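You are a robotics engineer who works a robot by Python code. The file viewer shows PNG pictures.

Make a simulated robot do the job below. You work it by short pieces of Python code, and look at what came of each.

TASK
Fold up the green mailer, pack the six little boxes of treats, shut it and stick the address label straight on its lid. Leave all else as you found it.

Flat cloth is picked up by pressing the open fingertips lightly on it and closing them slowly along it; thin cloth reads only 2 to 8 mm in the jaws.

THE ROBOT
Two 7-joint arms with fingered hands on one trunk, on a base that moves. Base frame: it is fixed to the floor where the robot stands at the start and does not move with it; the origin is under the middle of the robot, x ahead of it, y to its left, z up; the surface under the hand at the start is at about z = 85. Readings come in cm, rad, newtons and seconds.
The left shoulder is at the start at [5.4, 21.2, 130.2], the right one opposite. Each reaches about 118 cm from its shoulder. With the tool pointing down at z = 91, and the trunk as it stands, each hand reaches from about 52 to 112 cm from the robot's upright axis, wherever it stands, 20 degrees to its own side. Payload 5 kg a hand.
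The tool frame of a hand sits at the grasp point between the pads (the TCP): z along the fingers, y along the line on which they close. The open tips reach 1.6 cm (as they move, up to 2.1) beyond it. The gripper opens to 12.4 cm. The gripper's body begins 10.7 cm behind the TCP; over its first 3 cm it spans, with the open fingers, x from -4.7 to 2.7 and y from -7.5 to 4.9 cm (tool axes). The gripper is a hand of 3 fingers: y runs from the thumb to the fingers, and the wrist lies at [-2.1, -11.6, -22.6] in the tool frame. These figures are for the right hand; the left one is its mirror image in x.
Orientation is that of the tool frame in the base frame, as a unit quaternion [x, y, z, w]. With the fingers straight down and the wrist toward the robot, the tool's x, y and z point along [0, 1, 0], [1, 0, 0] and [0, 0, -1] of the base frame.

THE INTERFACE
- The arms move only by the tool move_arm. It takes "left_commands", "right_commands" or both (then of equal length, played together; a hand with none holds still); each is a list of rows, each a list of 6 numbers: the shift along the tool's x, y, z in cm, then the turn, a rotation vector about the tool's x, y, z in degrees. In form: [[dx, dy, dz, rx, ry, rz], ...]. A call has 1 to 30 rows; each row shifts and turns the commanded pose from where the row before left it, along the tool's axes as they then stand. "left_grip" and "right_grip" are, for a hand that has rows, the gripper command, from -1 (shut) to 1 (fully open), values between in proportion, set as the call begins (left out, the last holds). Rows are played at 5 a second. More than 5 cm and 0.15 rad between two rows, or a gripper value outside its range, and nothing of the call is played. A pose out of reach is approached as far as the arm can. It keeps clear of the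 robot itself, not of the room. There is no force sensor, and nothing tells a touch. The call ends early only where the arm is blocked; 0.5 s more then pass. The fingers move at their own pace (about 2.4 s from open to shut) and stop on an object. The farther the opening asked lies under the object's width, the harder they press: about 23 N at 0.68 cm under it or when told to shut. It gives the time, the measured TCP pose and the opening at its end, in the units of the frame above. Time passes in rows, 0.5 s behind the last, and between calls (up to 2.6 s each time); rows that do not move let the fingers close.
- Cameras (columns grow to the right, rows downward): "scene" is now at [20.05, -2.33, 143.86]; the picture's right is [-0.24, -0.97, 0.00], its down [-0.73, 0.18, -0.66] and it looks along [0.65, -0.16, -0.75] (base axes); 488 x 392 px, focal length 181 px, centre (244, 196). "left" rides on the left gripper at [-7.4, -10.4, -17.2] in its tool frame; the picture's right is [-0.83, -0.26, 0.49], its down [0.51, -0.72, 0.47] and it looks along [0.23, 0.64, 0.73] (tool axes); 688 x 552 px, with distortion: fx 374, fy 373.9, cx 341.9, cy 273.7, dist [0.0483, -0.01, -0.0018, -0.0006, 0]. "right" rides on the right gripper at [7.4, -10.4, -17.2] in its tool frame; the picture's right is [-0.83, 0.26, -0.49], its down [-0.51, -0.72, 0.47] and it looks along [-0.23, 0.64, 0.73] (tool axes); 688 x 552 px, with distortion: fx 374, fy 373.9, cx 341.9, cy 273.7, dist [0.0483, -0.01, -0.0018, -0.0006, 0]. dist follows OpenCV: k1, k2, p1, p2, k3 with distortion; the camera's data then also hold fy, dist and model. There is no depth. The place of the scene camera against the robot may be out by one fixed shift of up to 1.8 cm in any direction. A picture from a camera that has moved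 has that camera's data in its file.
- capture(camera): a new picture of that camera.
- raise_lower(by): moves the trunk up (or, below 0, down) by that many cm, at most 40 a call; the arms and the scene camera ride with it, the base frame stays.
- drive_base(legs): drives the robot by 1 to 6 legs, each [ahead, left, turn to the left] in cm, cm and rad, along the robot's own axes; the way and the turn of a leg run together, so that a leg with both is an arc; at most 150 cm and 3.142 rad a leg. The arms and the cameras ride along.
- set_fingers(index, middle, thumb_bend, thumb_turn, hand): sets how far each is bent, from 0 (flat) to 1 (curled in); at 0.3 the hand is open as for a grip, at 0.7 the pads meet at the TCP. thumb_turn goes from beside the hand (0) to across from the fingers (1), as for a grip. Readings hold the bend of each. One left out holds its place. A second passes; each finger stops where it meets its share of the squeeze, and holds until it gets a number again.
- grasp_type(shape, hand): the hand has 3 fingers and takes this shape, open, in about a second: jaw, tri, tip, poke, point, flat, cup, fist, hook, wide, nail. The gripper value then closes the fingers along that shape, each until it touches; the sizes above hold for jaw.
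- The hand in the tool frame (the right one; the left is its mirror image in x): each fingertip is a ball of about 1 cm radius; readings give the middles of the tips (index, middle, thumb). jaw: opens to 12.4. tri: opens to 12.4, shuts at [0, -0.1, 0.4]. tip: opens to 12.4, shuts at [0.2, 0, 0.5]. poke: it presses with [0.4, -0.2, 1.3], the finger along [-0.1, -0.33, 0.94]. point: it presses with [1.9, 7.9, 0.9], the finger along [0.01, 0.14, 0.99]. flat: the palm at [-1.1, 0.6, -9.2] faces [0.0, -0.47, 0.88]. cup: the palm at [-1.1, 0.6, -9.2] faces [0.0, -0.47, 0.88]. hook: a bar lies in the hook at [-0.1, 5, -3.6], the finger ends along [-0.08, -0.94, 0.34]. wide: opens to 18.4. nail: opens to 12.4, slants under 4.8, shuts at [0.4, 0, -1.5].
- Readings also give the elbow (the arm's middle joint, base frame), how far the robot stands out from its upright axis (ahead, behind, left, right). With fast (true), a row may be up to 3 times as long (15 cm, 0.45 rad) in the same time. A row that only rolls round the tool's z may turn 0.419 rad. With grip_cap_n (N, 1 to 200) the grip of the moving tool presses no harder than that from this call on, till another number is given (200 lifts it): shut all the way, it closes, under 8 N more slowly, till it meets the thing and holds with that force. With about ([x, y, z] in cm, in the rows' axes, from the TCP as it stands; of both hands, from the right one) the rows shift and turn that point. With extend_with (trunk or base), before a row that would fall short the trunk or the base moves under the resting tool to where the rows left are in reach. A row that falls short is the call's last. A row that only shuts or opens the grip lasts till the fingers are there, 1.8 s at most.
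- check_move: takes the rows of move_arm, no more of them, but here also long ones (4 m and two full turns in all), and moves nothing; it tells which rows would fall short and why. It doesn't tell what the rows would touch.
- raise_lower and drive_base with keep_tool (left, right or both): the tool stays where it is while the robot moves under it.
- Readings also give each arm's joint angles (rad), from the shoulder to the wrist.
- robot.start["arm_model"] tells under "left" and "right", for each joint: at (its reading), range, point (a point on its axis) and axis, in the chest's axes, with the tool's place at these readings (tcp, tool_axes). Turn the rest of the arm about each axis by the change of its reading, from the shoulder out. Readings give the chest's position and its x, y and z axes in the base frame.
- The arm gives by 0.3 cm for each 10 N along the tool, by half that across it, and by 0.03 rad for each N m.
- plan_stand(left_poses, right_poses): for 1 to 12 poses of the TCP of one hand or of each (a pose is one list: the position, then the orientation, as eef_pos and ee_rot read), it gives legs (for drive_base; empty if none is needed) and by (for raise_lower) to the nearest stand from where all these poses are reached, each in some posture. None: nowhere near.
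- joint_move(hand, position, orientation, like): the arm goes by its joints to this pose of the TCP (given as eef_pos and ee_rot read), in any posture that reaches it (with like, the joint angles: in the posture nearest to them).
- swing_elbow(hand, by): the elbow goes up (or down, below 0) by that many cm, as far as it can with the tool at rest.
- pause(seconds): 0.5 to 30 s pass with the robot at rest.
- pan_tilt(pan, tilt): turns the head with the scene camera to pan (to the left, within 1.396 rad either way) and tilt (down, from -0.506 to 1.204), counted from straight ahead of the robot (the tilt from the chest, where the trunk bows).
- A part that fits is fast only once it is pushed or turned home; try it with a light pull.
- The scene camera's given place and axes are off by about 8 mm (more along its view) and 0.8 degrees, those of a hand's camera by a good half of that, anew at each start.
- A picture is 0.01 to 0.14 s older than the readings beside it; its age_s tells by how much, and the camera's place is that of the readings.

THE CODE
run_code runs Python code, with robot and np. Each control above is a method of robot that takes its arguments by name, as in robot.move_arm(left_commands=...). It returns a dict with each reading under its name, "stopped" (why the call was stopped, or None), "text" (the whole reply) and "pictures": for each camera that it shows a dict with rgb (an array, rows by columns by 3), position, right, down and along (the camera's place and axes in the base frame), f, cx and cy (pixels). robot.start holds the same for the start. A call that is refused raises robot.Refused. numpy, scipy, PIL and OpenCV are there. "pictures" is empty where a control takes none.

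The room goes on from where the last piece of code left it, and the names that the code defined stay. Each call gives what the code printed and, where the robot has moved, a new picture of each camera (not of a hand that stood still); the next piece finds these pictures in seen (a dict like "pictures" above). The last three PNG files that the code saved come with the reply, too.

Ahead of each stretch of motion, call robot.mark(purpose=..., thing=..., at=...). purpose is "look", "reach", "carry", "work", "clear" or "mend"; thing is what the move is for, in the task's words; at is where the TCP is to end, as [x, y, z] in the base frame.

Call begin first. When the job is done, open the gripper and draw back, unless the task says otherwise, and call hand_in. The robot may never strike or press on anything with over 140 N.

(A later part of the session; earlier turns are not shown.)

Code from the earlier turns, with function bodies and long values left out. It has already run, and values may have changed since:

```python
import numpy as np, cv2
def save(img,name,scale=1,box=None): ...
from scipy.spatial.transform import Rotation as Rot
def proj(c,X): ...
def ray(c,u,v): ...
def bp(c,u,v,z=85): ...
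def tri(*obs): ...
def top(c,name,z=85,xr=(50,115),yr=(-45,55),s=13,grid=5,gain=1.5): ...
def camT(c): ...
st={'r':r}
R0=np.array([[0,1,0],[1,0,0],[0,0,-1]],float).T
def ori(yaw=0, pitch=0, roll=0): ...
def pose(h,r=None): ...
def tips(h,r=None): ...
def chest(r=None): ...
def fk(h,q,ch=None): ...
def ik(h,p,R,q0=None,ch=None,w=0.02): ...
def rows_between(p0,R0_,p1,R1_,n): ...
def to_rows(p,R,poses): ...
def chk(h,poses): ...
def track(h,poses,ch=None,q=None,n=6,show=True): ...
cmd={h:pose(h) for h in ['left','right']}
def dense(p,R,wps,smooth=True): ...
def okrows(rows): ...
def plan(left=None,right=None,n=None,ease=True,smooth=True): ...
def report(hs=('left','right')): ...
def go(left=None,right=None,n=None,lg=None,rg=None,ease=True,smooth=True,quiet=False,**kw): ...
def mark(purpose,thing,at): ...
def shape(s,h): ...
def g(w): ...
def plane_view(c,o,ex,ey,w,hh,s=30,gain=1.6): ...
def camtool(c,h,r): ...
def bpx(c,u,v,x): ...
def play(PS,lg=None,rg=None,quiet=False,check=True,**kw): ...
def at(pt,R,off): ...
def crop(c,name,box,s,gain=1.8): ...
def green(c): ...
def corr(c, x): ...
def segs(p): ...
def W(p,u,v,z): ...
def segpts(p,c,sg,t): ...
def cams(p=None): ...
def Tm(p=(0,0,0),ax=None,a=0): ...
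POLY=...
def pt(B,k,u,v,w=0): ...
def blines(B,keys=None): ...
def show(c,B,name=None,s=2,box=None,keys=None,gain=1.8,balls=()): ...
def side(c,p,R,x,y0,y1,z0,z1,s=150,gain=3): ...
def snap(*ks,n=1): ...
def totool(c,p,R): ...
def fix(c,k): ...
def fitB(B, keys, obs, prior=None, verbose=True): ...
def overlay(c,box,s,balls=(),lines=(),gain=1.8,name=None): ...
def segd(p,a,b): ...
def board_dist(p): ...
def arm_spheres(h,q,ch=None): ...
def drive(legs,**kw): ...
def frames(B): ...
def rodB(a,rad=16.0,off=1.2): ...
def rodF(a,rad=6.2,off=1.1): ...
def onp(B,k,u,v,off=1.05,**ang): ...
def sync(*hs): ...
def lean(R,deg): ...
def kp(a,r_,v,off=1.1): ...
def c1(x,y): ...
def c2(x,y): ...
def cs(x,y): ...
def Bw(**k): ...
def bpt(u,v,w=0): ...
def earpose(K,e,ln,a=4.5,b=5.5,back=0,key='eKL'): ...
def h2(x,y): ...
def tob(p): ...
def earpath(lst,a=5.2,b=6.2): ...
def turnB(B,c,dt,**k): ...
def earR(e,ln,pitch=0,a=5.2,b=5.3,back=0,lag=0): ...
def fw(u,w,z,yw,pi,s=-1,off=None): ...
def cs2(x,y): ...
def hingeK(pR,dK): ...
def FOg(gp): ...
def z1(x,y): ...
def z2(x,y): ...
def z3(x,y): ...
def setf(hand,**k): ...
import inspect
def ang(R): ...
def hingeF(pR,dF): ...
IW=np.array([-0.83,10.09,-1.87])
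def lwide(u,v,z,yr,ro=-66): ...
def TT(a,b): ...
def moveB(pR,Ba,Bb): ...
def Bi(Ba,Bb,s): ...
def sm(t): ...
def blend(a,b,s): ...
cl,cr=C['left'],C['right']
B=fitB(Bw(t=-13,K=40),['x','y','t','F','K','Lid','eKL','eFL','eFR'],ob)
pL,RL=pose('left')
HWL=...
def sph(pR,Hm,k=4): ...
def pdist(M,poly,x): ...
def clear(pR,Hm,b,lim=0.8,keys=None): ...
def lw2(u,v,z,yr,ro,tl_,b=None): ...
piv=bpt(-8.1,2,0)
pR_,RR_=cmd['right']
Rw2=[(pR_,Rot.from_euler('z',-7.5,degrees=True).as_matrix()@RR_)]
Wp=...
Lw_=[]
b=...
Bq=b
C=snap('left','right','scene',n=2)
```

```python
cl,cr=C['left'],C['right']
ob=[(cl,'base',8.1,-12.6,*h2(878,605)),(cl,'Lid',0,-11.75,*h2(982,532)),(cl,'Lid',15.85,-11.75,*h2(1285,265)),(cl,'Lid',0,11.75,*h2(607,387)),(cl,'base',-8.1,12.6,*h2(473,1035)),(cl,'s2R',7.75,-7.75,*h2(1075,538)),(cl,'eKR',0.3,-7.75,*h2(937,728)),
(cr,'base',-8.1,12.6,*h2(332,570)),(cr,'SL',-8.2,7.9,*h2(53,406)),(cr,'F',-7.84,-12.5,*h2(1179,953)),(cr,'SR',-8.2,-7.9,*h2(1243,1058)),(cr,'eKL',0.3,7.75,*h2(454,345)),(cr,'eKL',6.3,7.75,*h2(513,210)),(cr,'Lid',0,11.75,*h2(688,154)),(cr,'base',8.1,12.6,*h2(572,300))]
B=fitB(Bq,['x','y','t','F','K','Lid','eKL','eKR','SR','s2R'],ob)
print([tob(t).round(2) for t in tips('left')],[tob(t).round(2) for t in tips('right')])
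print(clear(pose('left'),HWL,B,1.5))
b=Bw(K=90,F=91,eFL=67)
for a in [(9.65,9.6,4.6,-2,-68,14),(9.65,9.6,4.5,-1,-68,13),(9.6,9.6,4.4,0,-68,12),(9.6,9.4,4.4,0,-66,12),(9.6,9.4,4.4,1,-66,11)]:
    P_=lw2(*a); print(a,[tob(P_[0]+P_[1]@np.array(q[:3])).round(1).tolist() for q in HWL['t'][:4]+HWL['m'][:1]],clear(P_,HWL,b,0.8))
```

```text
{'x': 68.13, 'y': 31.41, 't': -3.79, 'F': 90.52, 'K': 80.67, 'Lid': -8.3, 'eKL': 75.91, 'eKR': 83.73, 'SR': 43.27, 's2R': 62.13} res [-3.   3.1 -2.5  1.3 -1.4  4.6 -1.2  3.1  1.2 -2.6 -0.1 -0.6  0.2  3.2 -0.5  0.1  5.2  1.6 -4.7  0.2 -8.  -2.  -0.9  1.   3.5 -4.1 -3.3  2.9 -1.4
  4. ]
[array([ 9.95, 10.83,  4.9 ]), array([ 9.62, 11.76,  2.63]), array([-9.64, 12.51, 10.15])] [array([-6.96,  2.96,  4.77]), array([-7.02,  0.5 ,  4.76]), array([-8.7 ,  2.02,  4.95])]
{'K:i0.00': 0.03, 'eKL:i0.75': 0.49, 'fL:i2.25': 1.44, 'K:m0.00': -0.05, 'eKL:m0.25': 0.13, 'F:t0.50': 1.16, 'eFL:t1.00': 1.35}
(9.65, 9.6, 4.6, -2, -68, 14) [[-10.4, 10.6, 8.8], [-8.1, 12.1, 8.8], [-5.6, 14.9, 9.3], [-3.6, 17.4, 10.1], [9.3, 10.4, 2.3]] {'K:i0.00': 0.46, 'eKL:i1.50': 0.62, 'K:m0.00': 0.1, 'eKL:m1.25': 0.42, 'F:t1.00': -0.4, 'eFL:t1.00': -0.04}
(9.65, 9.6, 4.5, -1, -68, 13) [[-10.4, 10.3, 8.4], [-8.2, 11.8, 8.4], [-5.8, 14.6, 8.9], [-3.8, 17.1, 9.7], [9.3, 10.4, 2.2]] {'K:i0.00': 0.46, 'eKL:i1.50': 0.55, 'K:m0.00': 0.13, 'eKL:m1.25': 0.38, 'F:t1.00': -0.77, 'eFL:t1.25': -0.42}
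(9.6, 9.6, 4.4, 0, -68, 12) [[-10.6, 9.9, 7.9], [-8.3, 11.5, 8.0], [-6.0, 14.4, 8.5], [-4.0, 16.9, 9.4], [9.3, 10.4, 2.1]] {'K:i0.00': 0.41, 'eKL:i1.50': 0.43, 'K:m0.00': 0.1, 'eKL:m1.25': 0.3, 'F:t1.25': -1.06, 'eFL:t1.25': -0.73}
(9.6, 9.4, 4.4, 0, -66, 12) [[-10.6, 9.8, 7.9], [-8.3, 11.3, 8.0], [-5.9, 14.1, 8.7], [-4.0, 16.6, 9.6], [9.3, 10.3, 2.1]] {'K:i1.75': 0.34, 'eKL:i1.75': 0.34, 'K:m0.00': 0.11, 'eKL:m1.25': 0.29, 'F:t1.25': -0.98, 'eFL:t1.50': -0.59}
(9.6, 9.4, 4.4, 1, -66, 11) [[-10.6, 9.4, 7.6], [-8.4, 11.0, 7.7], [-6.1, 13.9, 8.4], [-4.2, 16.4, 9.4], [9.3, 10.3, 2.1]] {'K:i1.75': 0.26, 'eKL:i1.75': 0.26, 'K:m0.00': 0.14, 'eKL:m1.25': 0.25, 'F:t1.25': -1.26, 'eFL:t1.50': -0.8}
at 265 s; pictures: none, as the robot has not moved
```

```python
print(st['r']['left_bend'])
P1=lw2(9.7,9.6,4.6,-2,-68,16.5); P2=lw2(9.62,9.3,4.3,-0.5,-67,12.8)
for P_ in (P1,P2): print([tob(P_[0]+P_[1]@np.array(q[:3])).round(1).tolist() for q in HWL['t'][:4]+HWL['m'][:1]],clear(P_,HWL,b,0.8))
mark('work','front and back walls of the green mailer',P2[0])
go(left=[P1,P2],n=6,grip_cap_n=4)
bd=st['r']['left_bend']; print(bd,[tob(t).round(2) for t in tips('left')])
setf('left',index=bd[0]+0.04,middle=bd[1]+0.025)
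report(['left']); print([tob(t).round(2) for t in tips('left')])
C=snap('left','right','scene',n=2)
Bq=b
show(C['left'],Bq,'l.png',2);show(C['right'],Bq,'r.png',2)
```

```text
[0.15, 0.16, 0.0, 1.0]
[[-10.1, 10.6, 9.7], [-7.8, 12.1, 9.6], [-5.3, 14.9, 10.0], [-3.3, 17.3, 10.7], [9.3, 10.4, 2.3]] {'K:i0.00': 0.51, 'eKL:i1.50': 0.72, 'K:m0.00': 0.05, 'eKL:m1.25': 0.41, 'F:t1.00': 0.37, 'eFL:t1.00': 0.7}
[[-10.5, 9.8, 8.1], [-8.2, 11.3, 8.1], [-5.8, 14.2, 8.7], [-3.9, 16.7, 9.6], [9.3, 10.1, 2.0]] {'K:i1.75': 0.37, 'eKL:i1.75': 0.37, 'K:m0.00': 0.1, 'eKL:m1.50': 0.3, 'F:t1.00': -0.94, 'eFL:t1.50': -0.52}
rows 6
left p [68.44 39.63 90.77] dev [0.35 0.2  0.49] rot [ 0.38 -0.09 -0.03] gap 18.38 wide elbow [20.3  79.17 92.29] 
   tips [[78.76, 40.43, 90.08], [78.34, 41.13, 87.93], [58.58, 42.06, 93.99]] tool [[-0.83, 10.13, -2.06], [1.45, 10.15, -1.8], [-0.18, -10.48, -1.92]] 
   q [0.724, 0.545, -0.433, 1.733, 1.319, -0.897, 0.77]
[0.14, 0.16, 0.0, 1.0] [array([10.01,  9.7 ,  4.88]), array([ 9.55, 10.37,  2.73]), array([-10.23,   9.99,   8.79])]
left None [0.14, 0.16, 0.0, 1.0] [[-0.97, 10.19, -1.98], [1.52, 10.17, -1.72], [-0.18, -10.48, -1.92]]
left p [68.44 39.61 90.76] dev [0.34 0.18 0.48] rot [0.24 0.23 0.05] gap 19.09 fingers elbow [20.3  79.17 92.29] 
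   tips [[78.82, 40.29, 90.09], [78.32, 41.07, 87.76], [58.59, 42.03, 94.03]] tool [[-0.97, 10.19, -1.98], [1.52, 10.17, -1.72], [-0.18, -10.48, -1.92]] 
   q [0.724, 0.545, -0.433, 1.733, 1.318, -0.899, 0.778]
[array([10.08,  9.56,  4.89]), array([ 9.53, 10.31,  2.56]), array([-10.22,   9.96,   8.83])]
at 267 s; pictures: scene, left, l.png, r.png
```

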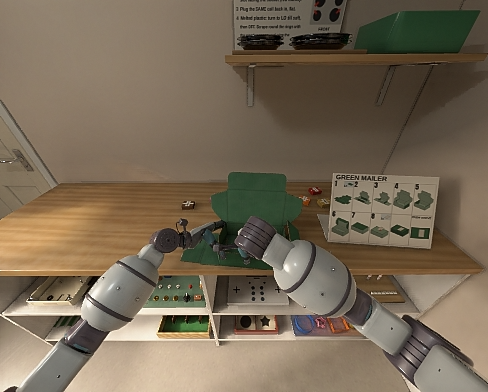

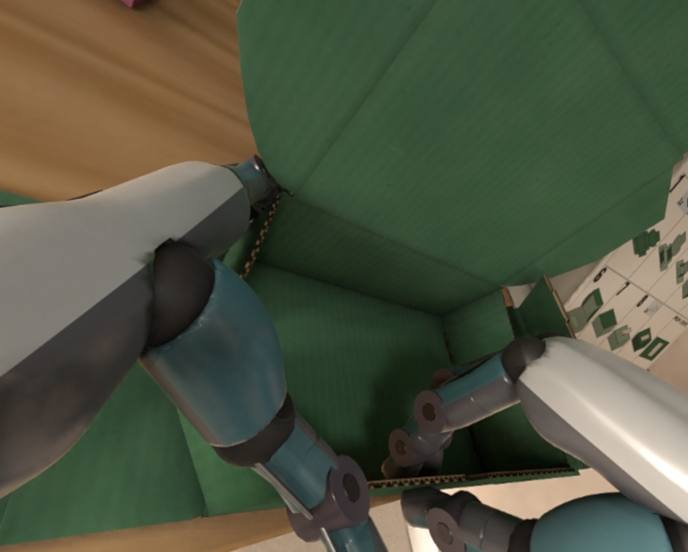

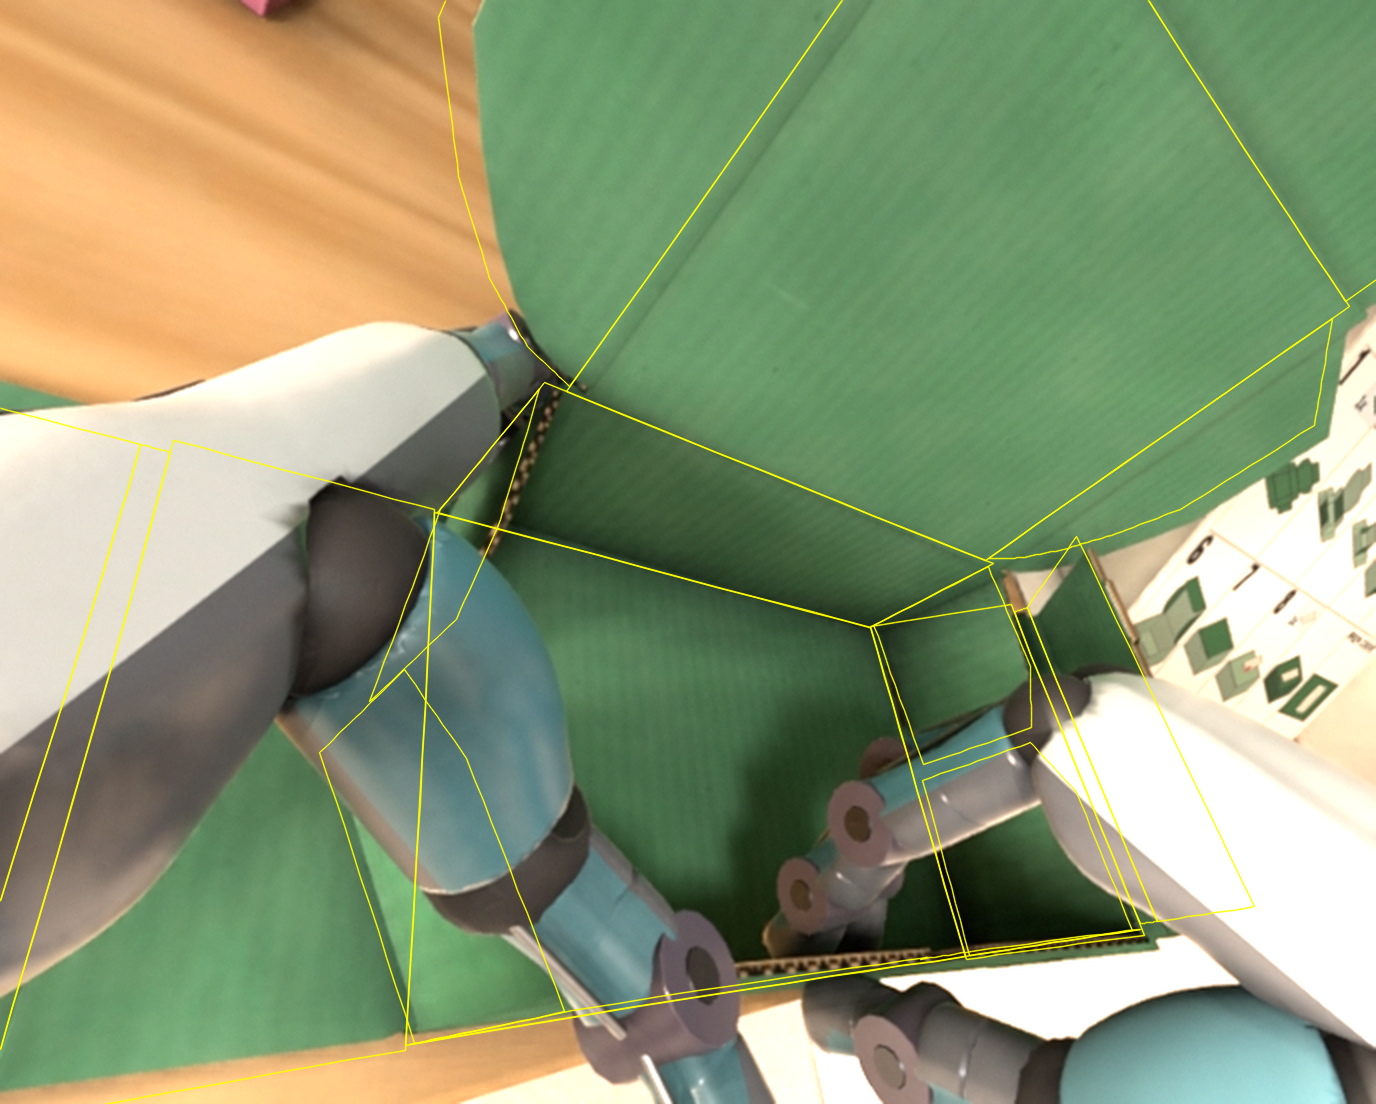

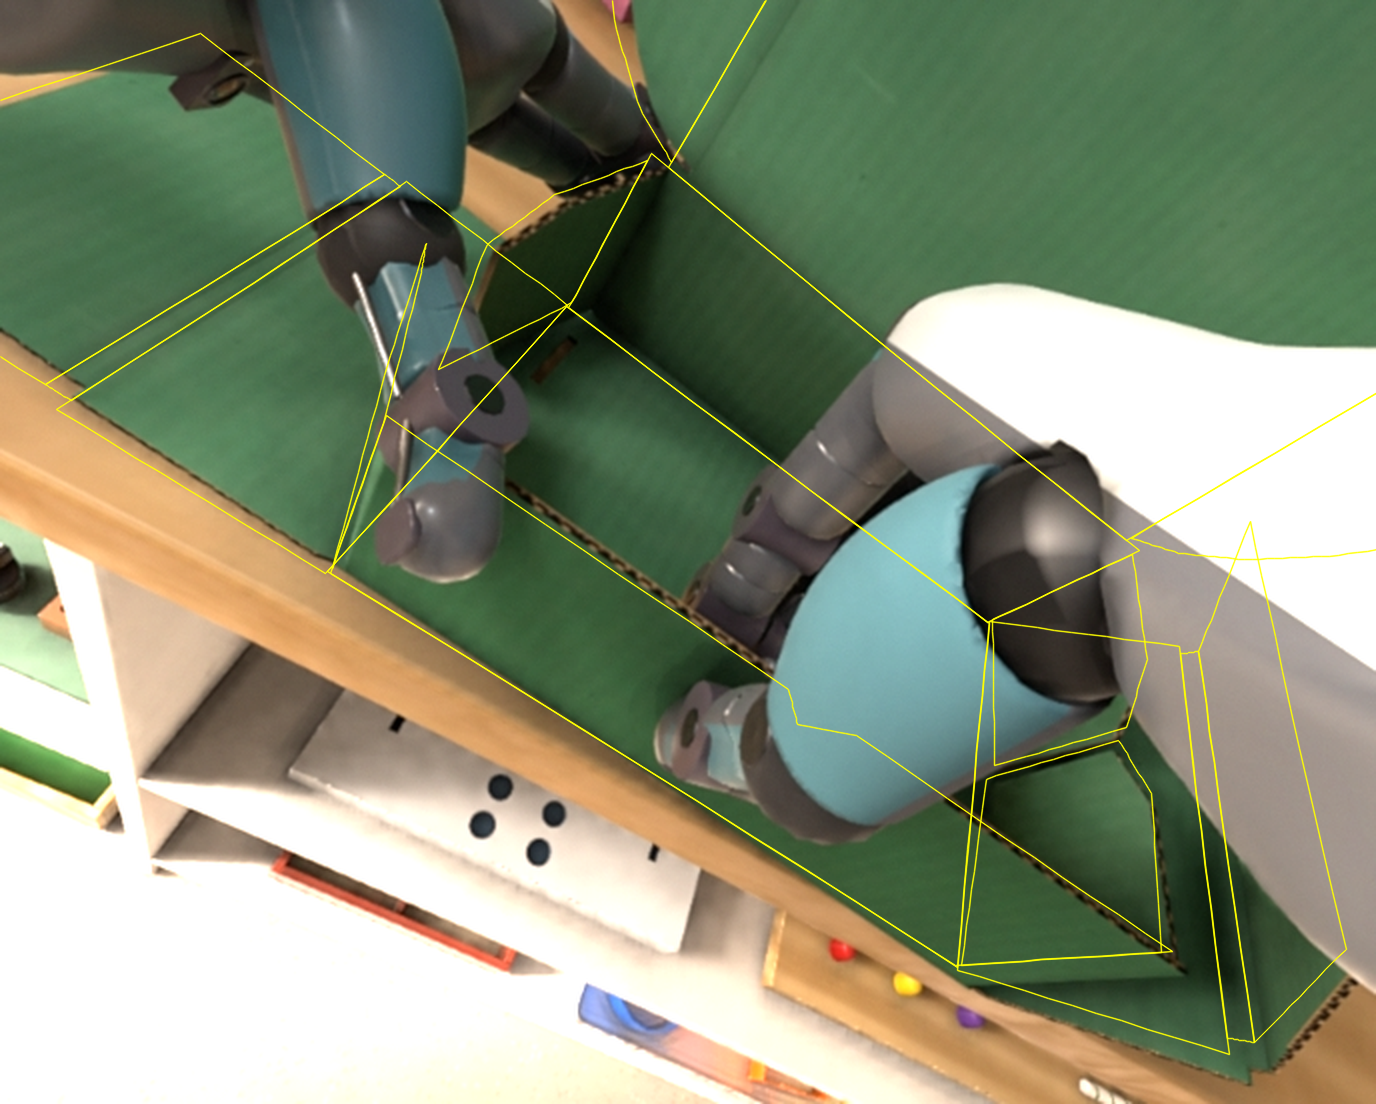

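```python
cl,cr=C['left'],C['right']
ob=[(cl,'base',8.1,-12.6,*h2(888,630)),(cl,'Lid',0,-11.75,*h2(1003,566)),(cl,'Lid',15.85,-11.75,*h2(1366,312)),(cl,'Lid',0,11.75,*h2(586,385)),(cl,'base',-8.1,12.6,*h2(402,1032)),(cl,'s2R',7.75,-7.75,*h2(1088,550)),(cl,'F',-7.84,-12.5,*h2(1148,940)),(cl,'SR',-8.2,-7.9,*h2(1157,948)),
(cr,'base',-8.1,12.6,*h2(348,563)),(cr,'SL',-8.2,7.9,*h2(75,393)),(cr,'F',-7.84,-12.5,*h2(1186,971)),(cr,'SR',-8.2,-7.9,*h2(1250,1084)),(cr,'eKL',6.3,7.75,*h2(500,247)),(cr,'Lid',0,11.75,*h2(688,170)),(cr,'base',8.1,12.6,*h2(592,312))]
B=fitB(Bq,['x','y','t','F','K','Lid','eKL','SR','s2R'],ob)
print([tob(t).round(2) for t in tips('left')],[tob(t).round(2) for t in tips('right')])
print(clear(pose('left'),HWL,B,1.0))
show(cl,B,'l.png',4,(380,230,688,520),gain=2.6)
crop(cl,'l2.png',(380,230,688,520),4,2.6)
show(cr,B,'r.png',4,(130,30,400,300),gain=2.6)
```

```text
{'x': 68.02, 'y': 31.02, 't': -5.74, 'F': 91.52, 'K': 89.58, 'Lid': -7.93, 'eKL': 75.12, 'SR': 44.78, 's2R': 61.37} res [-3.6  4.  -3.6  2.5 -2.2  5.7 -0.4  2.7  4.9 -2.1 -0.2 -1.4 -0.6  1.  -0.9  2.4 -4.4  1.1  3.1  3.4 -4.6 -0.3 -6.3 -1.9  2.4 -1.9 -0.2  3.2 -4.3
  0.2]
[array([ 9.82, 10.3 ,  4.89]), array([ 9.24, 11.03,  2.56]), array([-10.49,  10.01,   8.83])] [array([-7.07,  3.02,  4.65]), array([-6.96,  0.56,  4.69]), array([-8.78,  1.96,  4.85])]
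{'K:i0.00': 0.46, 'eKL:i1.50': 0.61, 'K:m0.00': 0.11, 'eKL:m0.75': 0.36, 'F:t1.00': -0.46, 'eFL:t1.25': -0.1}
at 267 s; pictures: l.png, l2.png, r.png
```

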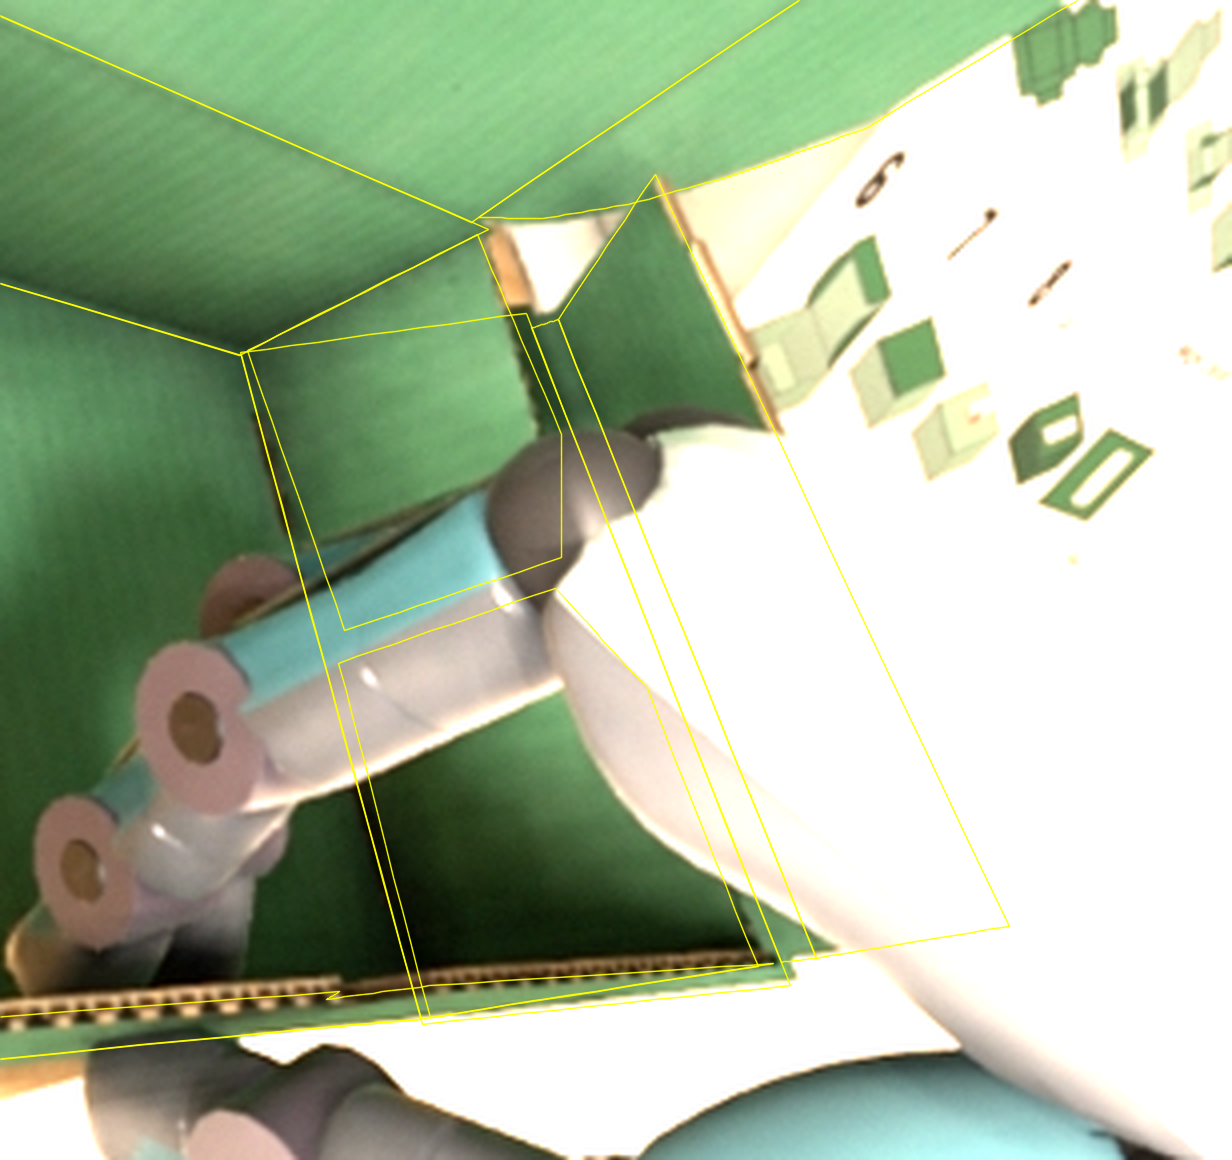

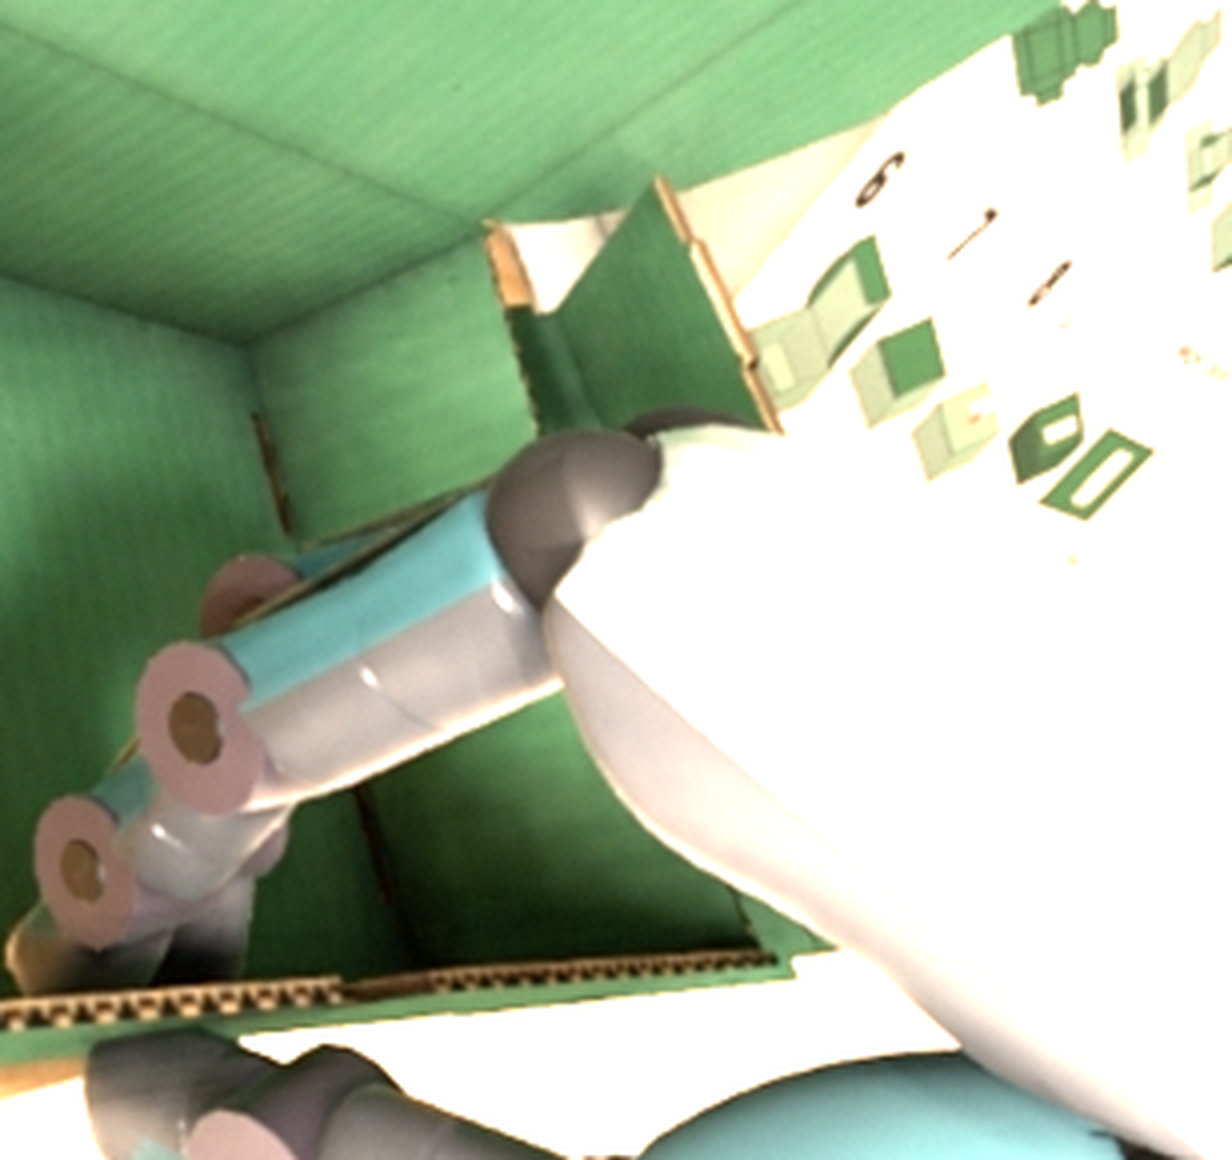

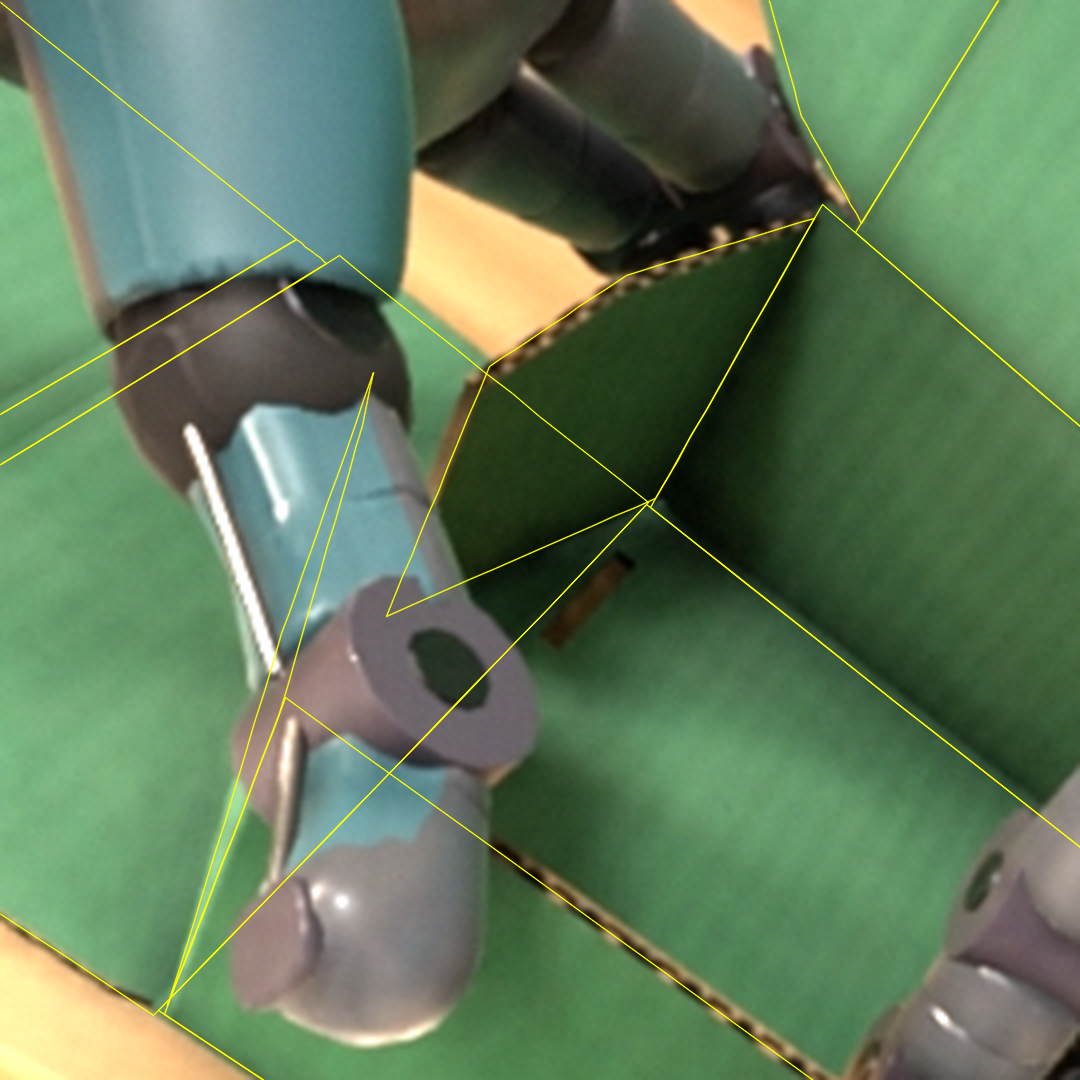

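```python
def HJ(gp,s=1):
    f=gp/12.4
    def mix(a,b): return tuple(np.array(a)*(1-f)+np.array(b)*f)
    i=[mix((0.8,1.0,0.5,1),(0.9,7.15,0.4,1)),mix((0.75,2.6,-0.4,1),(0.8,8.1,-1.2,1)),mix((0.6,4.7,-2.7,1.15),(0.6,8.1,-4.3,1.15)),(0.5,4.8,-9.0,1.5)]
    m=[(q[0]-2.4,)+tuple(q[1:]) for q in i]
    t=[mix((0,-1.1,0.4,1.05),(0,-7.2,0.2,1.05)),mix((0,-2.0,-2.1,1.2),(0,-6.1,-2.2,1.2)),mix((0,-2.9,-5.8,1.45),(0,-5.0,-5.9,1.45)),mix((0,-3.0,-9.0,1.95),(0,-4.0,-9.1,1.95)),(0.5,-3.3,-12.3,2.0)]
    o={'i':i,'m':m,'t':t}
    return {k:[(s*q[0],)+tuple(q[1:]) for q in v] for k,v in o.items()}
def tw(u,w,z,pi,gp,yr=0,s=-1):
    # thumb tip at w outside the side crease
    return at(bpt(u,s*(12.6+w),z),ori(B['t']-s*90+yr,pi,0),(0,-gp/2-1.05,0.3))
B.update(eFR=86,eKR=86)
Ap=[(np.array([60.5,33.6,96.5]),ori(4,3,0)),(np.array([61.5,24,103.5]),ori(35,25,0)),tw(-1.5,12.5,10,50,12.4,-14),tw(-0.7,10,5,55,12.4,-3)]
for P_ in Ap: print(P_[0].round(1),clear(P_,HJ(12.4),B,1.5))
PS=plan(right=Ap)
for k_,P_ in enumerate(PS['right']): print(k_,clear(P_,HJ(min(12.4,k_*1.0)),B,1.2))
track('right',Ap)
for w_,z_,pi,gp,SR in [(7,4.4,55,12.4,50),(4.5,4.4,52,11.5,58),(2.6,4.4,46,10,72),(1.3,4.5,40,9,88)]:
    P_=tw(-0.5,w_,z_,pi,gp); print(P_[0].round(1),clear(P_,HJ(gp),Bw(SR=SR),1.5))
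```

```text
[60.5 33.6 96.5] {}
[ 61.5  24.  103.5] {}
[ 65.5  10.4 100.9] {}
[65.7 12.5 96.3] {}
0 {'F:i0.00': 0.03, 'F:m0.00': 0.39, 'F:t0.00': -0.31}
1 {}
2 {}
3 {}
4 {}
5 {}
6 {}
7 {}
8 {}
9 {}
10 {}
11 {}
12 {}
13 {}
14 {}
right [60.5 33.6 96.5] err 0.00 q [ 1.05  0.46 -0.86  2.17  0.31 -1.76  0.94] elbow [32.98 -5.44 97.39] wrist [ 47.94  30.58 118.41]
right [ 61.5  24.  103.5] err 0.00 q [ 0.91  0.93 -0.65  2.29  0.68 -0.92  0.5 ] elbow [ 21.84 -23.63 105.61] wrist [ 46.32  10.77 119.04]
right [ 65.51  10.37 100.95] err 0.00 q [ 0.65  0.82 -0.19  1.69  2.23 -1.02 -1.27] elbow [ 16.14 -21.08  99.07] wrist [ 59.17 -13.62 106.58]
right [65.66 12.47 96.31] err 0.00 q [ 0.73  0.7  -0.25  1.49  2.31 -1.27 -1.44] elbow [ 19.94 -16.61  96.4 ] wrist [ 63.95 -12.67  99.77]
[66.  15.5 95.7] {'SR:t0.25': 1.32, 's1R:t0.25': 1.32}
[66.2 18.  95.1] {'SR:t0.75': 0.18, 's1R:t0.75': 0.18, 's2R:t1.00': 0.46}
[66.4 19.9 94.2] {'s2R:i0.00': 1.4, 's2R:m0.00': 1.4, 'eFR:t0.00': 1.04, 'eKR:t0.00': 1.21, 'SR:t0.00': -0.04, 's1R:t1.00': 0.36, 's2R:t1.25': 0.87}
[66.5 21.3 93.5] {'eFR:t0.00': -0.26, 'eKR:t0.00': 0.1, 'SR:t0.00': 0.0, 's1R:t1.00': 1.15}
at 267 s; pictures: none, as the robot has not moved
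```

```python
def rotabout(pR,c,ax,deg):
    Q=Rot.from_rotvec(np.radians(deg)*np.array(ax)/np.linalg.norm(ax)).as_matrix(); return c+Q@(pR[0]-c),Q@pR[1]
vax=frames(B)['base'][:3,1]
Lp=rotabout(cmd['left'],tips('left')[1],vax,-1.4); print(Lp[0]-cmd['left'][0])
mark('reach','right side wall of the green mailer',Ap[-1][0])
PS=plan(right=Ap+[tw(-0.5,7.2,4.4,55,12.4)],n=17)
N=len(PS['right'])
PS['right']=[cmd['right']]*2+PS['right']
PS['left']=[blend(cmd['left'],Lp,min(1,(i+1)/2)) for i in range(N+2)]
play(PS,rg=1)
C=snap('left','right','scene',n=2)
show(C['left'],B,'l.png',2);show(C['right'],B,'r.png',2)
```

```text
[-0.06  0.01 -0.25]
rows 19
right p [66.1  15.32 95.74] dev [0.17 0.06 0.03] rot [ 0.11  0.03 -0.19] gap 11.77 jaw elbow [ 21.8  -17.49  98.73] 
   tips [[65.7, 19.8, 101.32], [68.15, 19.54, 101.27], [65.77, 11.34, 89.61]] tool [[0.87, 7.1, 0.43], [-1.6, 7.06, 0.45], [-0.09, -7.31, 0.23]] 
   q [0.803, 0.731, -0.408, 1.456, 2.396, -1.237, -1.506]
left p [68.08 39.56 90.44] dev [0.04 0.13 0.41] rot [0.26 0.55 0.09] gap 19.25 fingers elbow [19.73 79.06 92.1 ] 
   tips [[78.63, 40.28, 90.02], [78.02, 40.78, 87.55], [58.28, 41.77, 94.08]] tool [[-1.03, 10.33, -2.06], [1.49, 10.21, -1.48], [-0.79, -10.47, -1.97]] 
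   q [0.712, 0.541, -0.431, 1.733, 1.323, -0.883, 0.752]
at 272 s; pictures: scene, right, l.png, r.png
```

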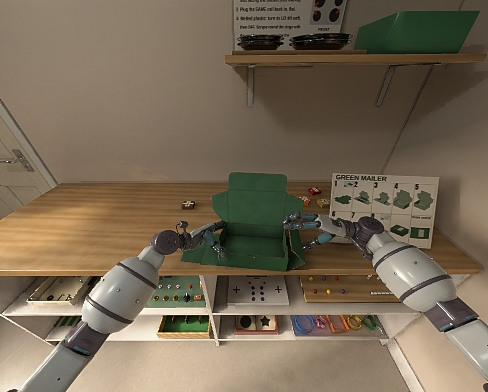

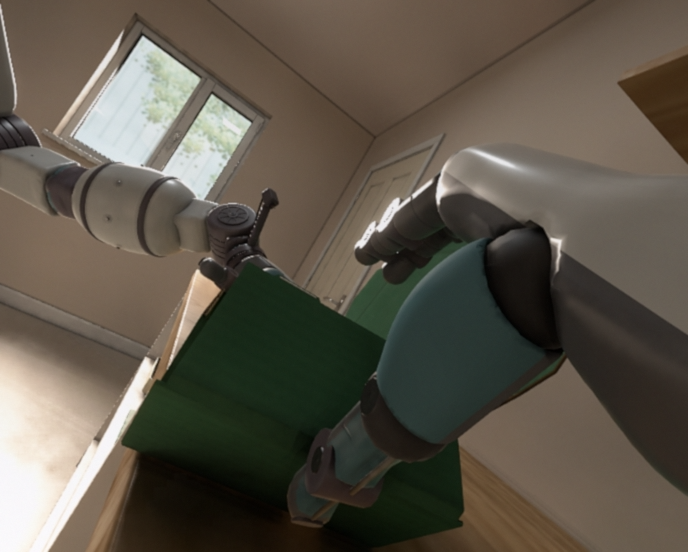

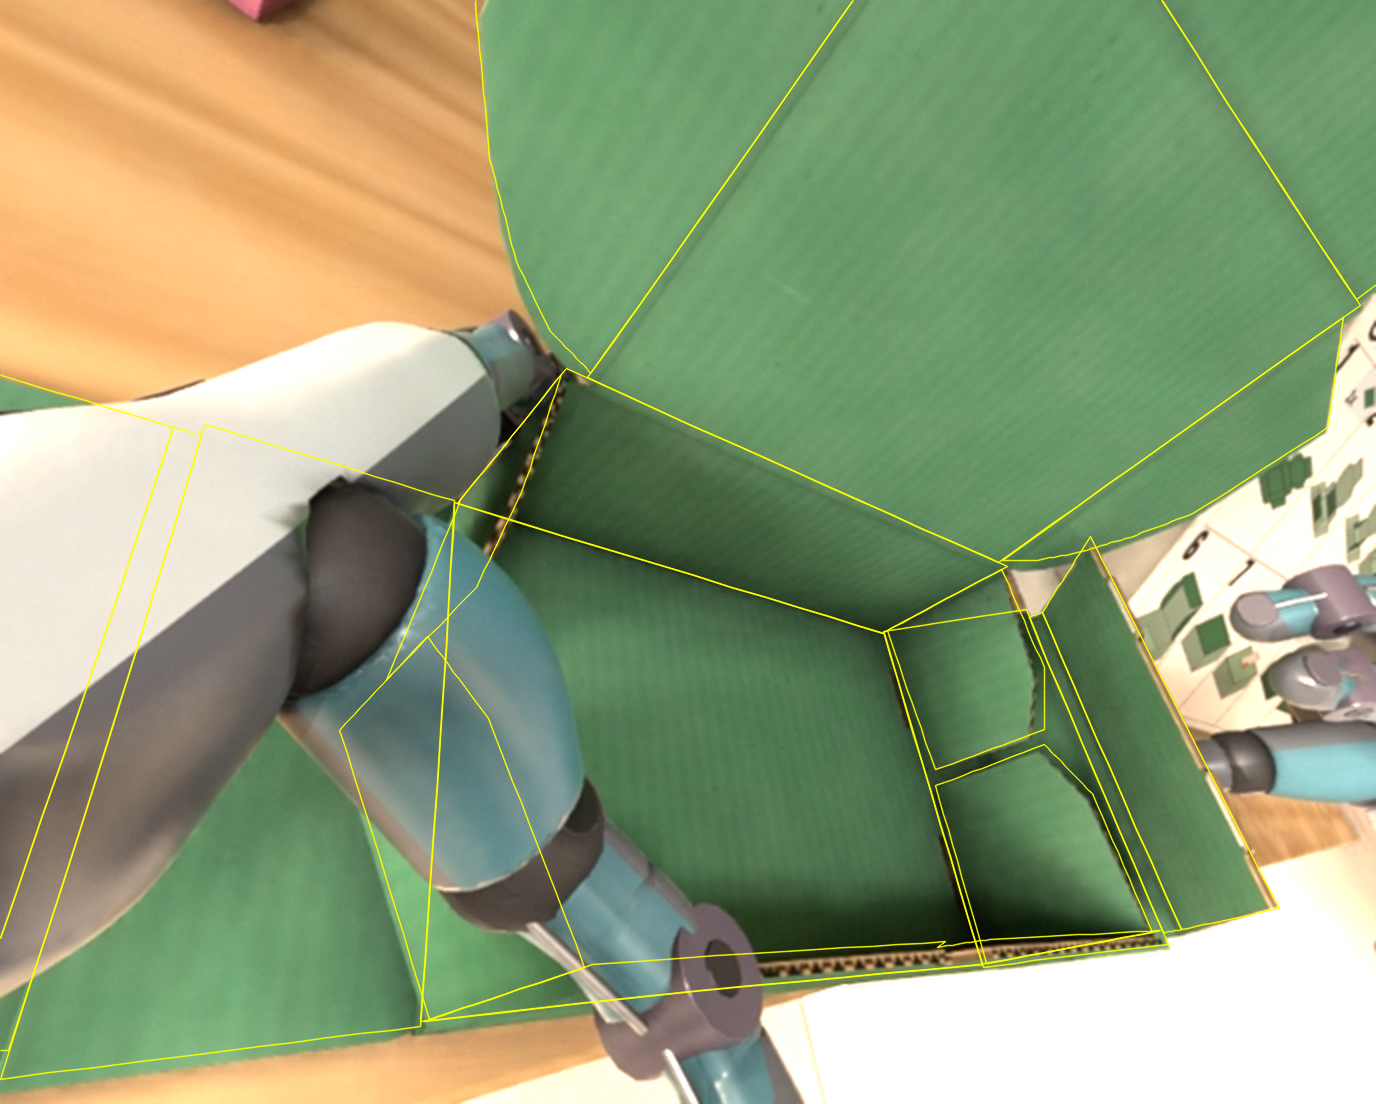

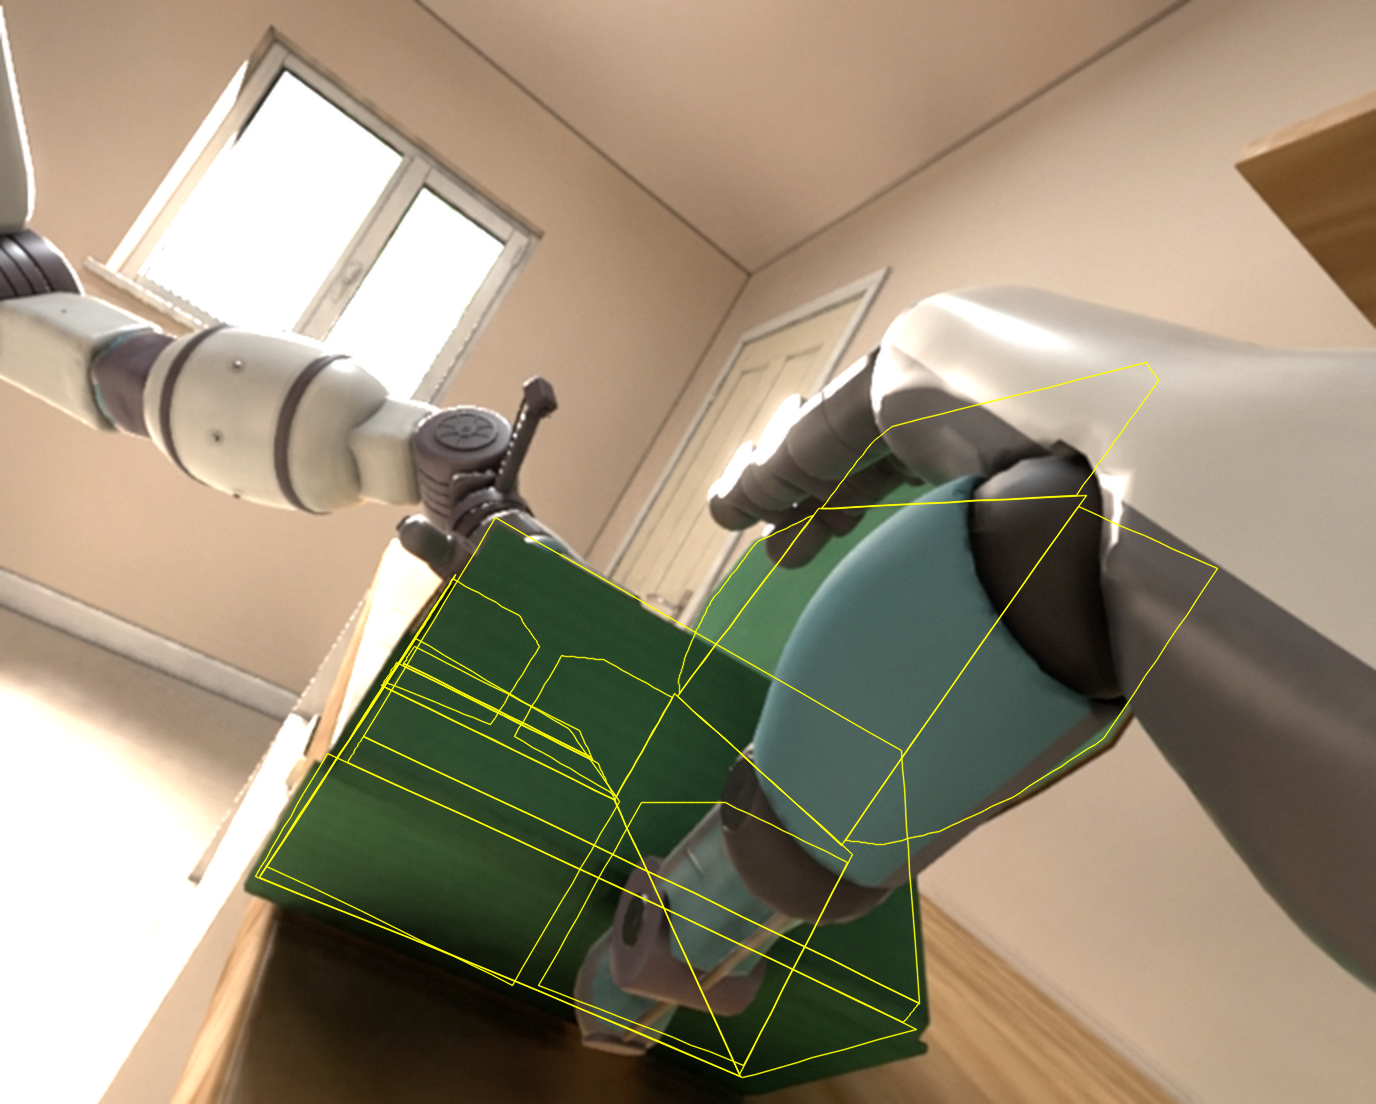

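```python
B['x']-=0.15
W1=[tw(-0.5,4.5,4.4,52,11.0),tw(-0.5,2.6,4.4,45,9.3),tw(-0.5,1.35,4.5,37,8.0)]
mark('work','right side wall of the green mailer',W1[-1][0])
go(right=W1,n=7,rg=g(8.0))
print([tob(t).round(2) for t in tips('right')])
C=snap('left','right','scene',n=2)
Bq=Bw(SR=87,s1R=33,eFR=90,eKR=90)
show(C['left'],Bq,'l.png',4,(380,230,688,520),gain=2.2);show(C['right'],Bq,'r.png',2);show(C['scene'],Bq,'s.png',8,(200,170,340,290))
```

```text
rows 7
right p [66.34 20.95 93.03] dev [-0.02 -0.07  0.05] rot [-0.48  0.2   0.06] gap 7.78 jaw elbow [ 25.36 -18.34 101.66] 
   tips [[65.85, 24.36, 94.88], [68.24, 24.49, 95.15], [65.98, 17.18, 89.61]] tool [[0.83, 3.79, 0.5], [-1.53, 4.25, 0.5], [-0.02, -5.08, 0.5]] 
   q [0.939, 0.773, -0.625, 1.58, 2.107, -1.084, -1.285]
[array([-1.34, -6.83,  9.68]), array([ 1.02, -6.46,  9.95]), array([ -0.5 , -13.96,   4.41])]
at 274 s; pictures: scene, right, l.png, r.png, s.png
```

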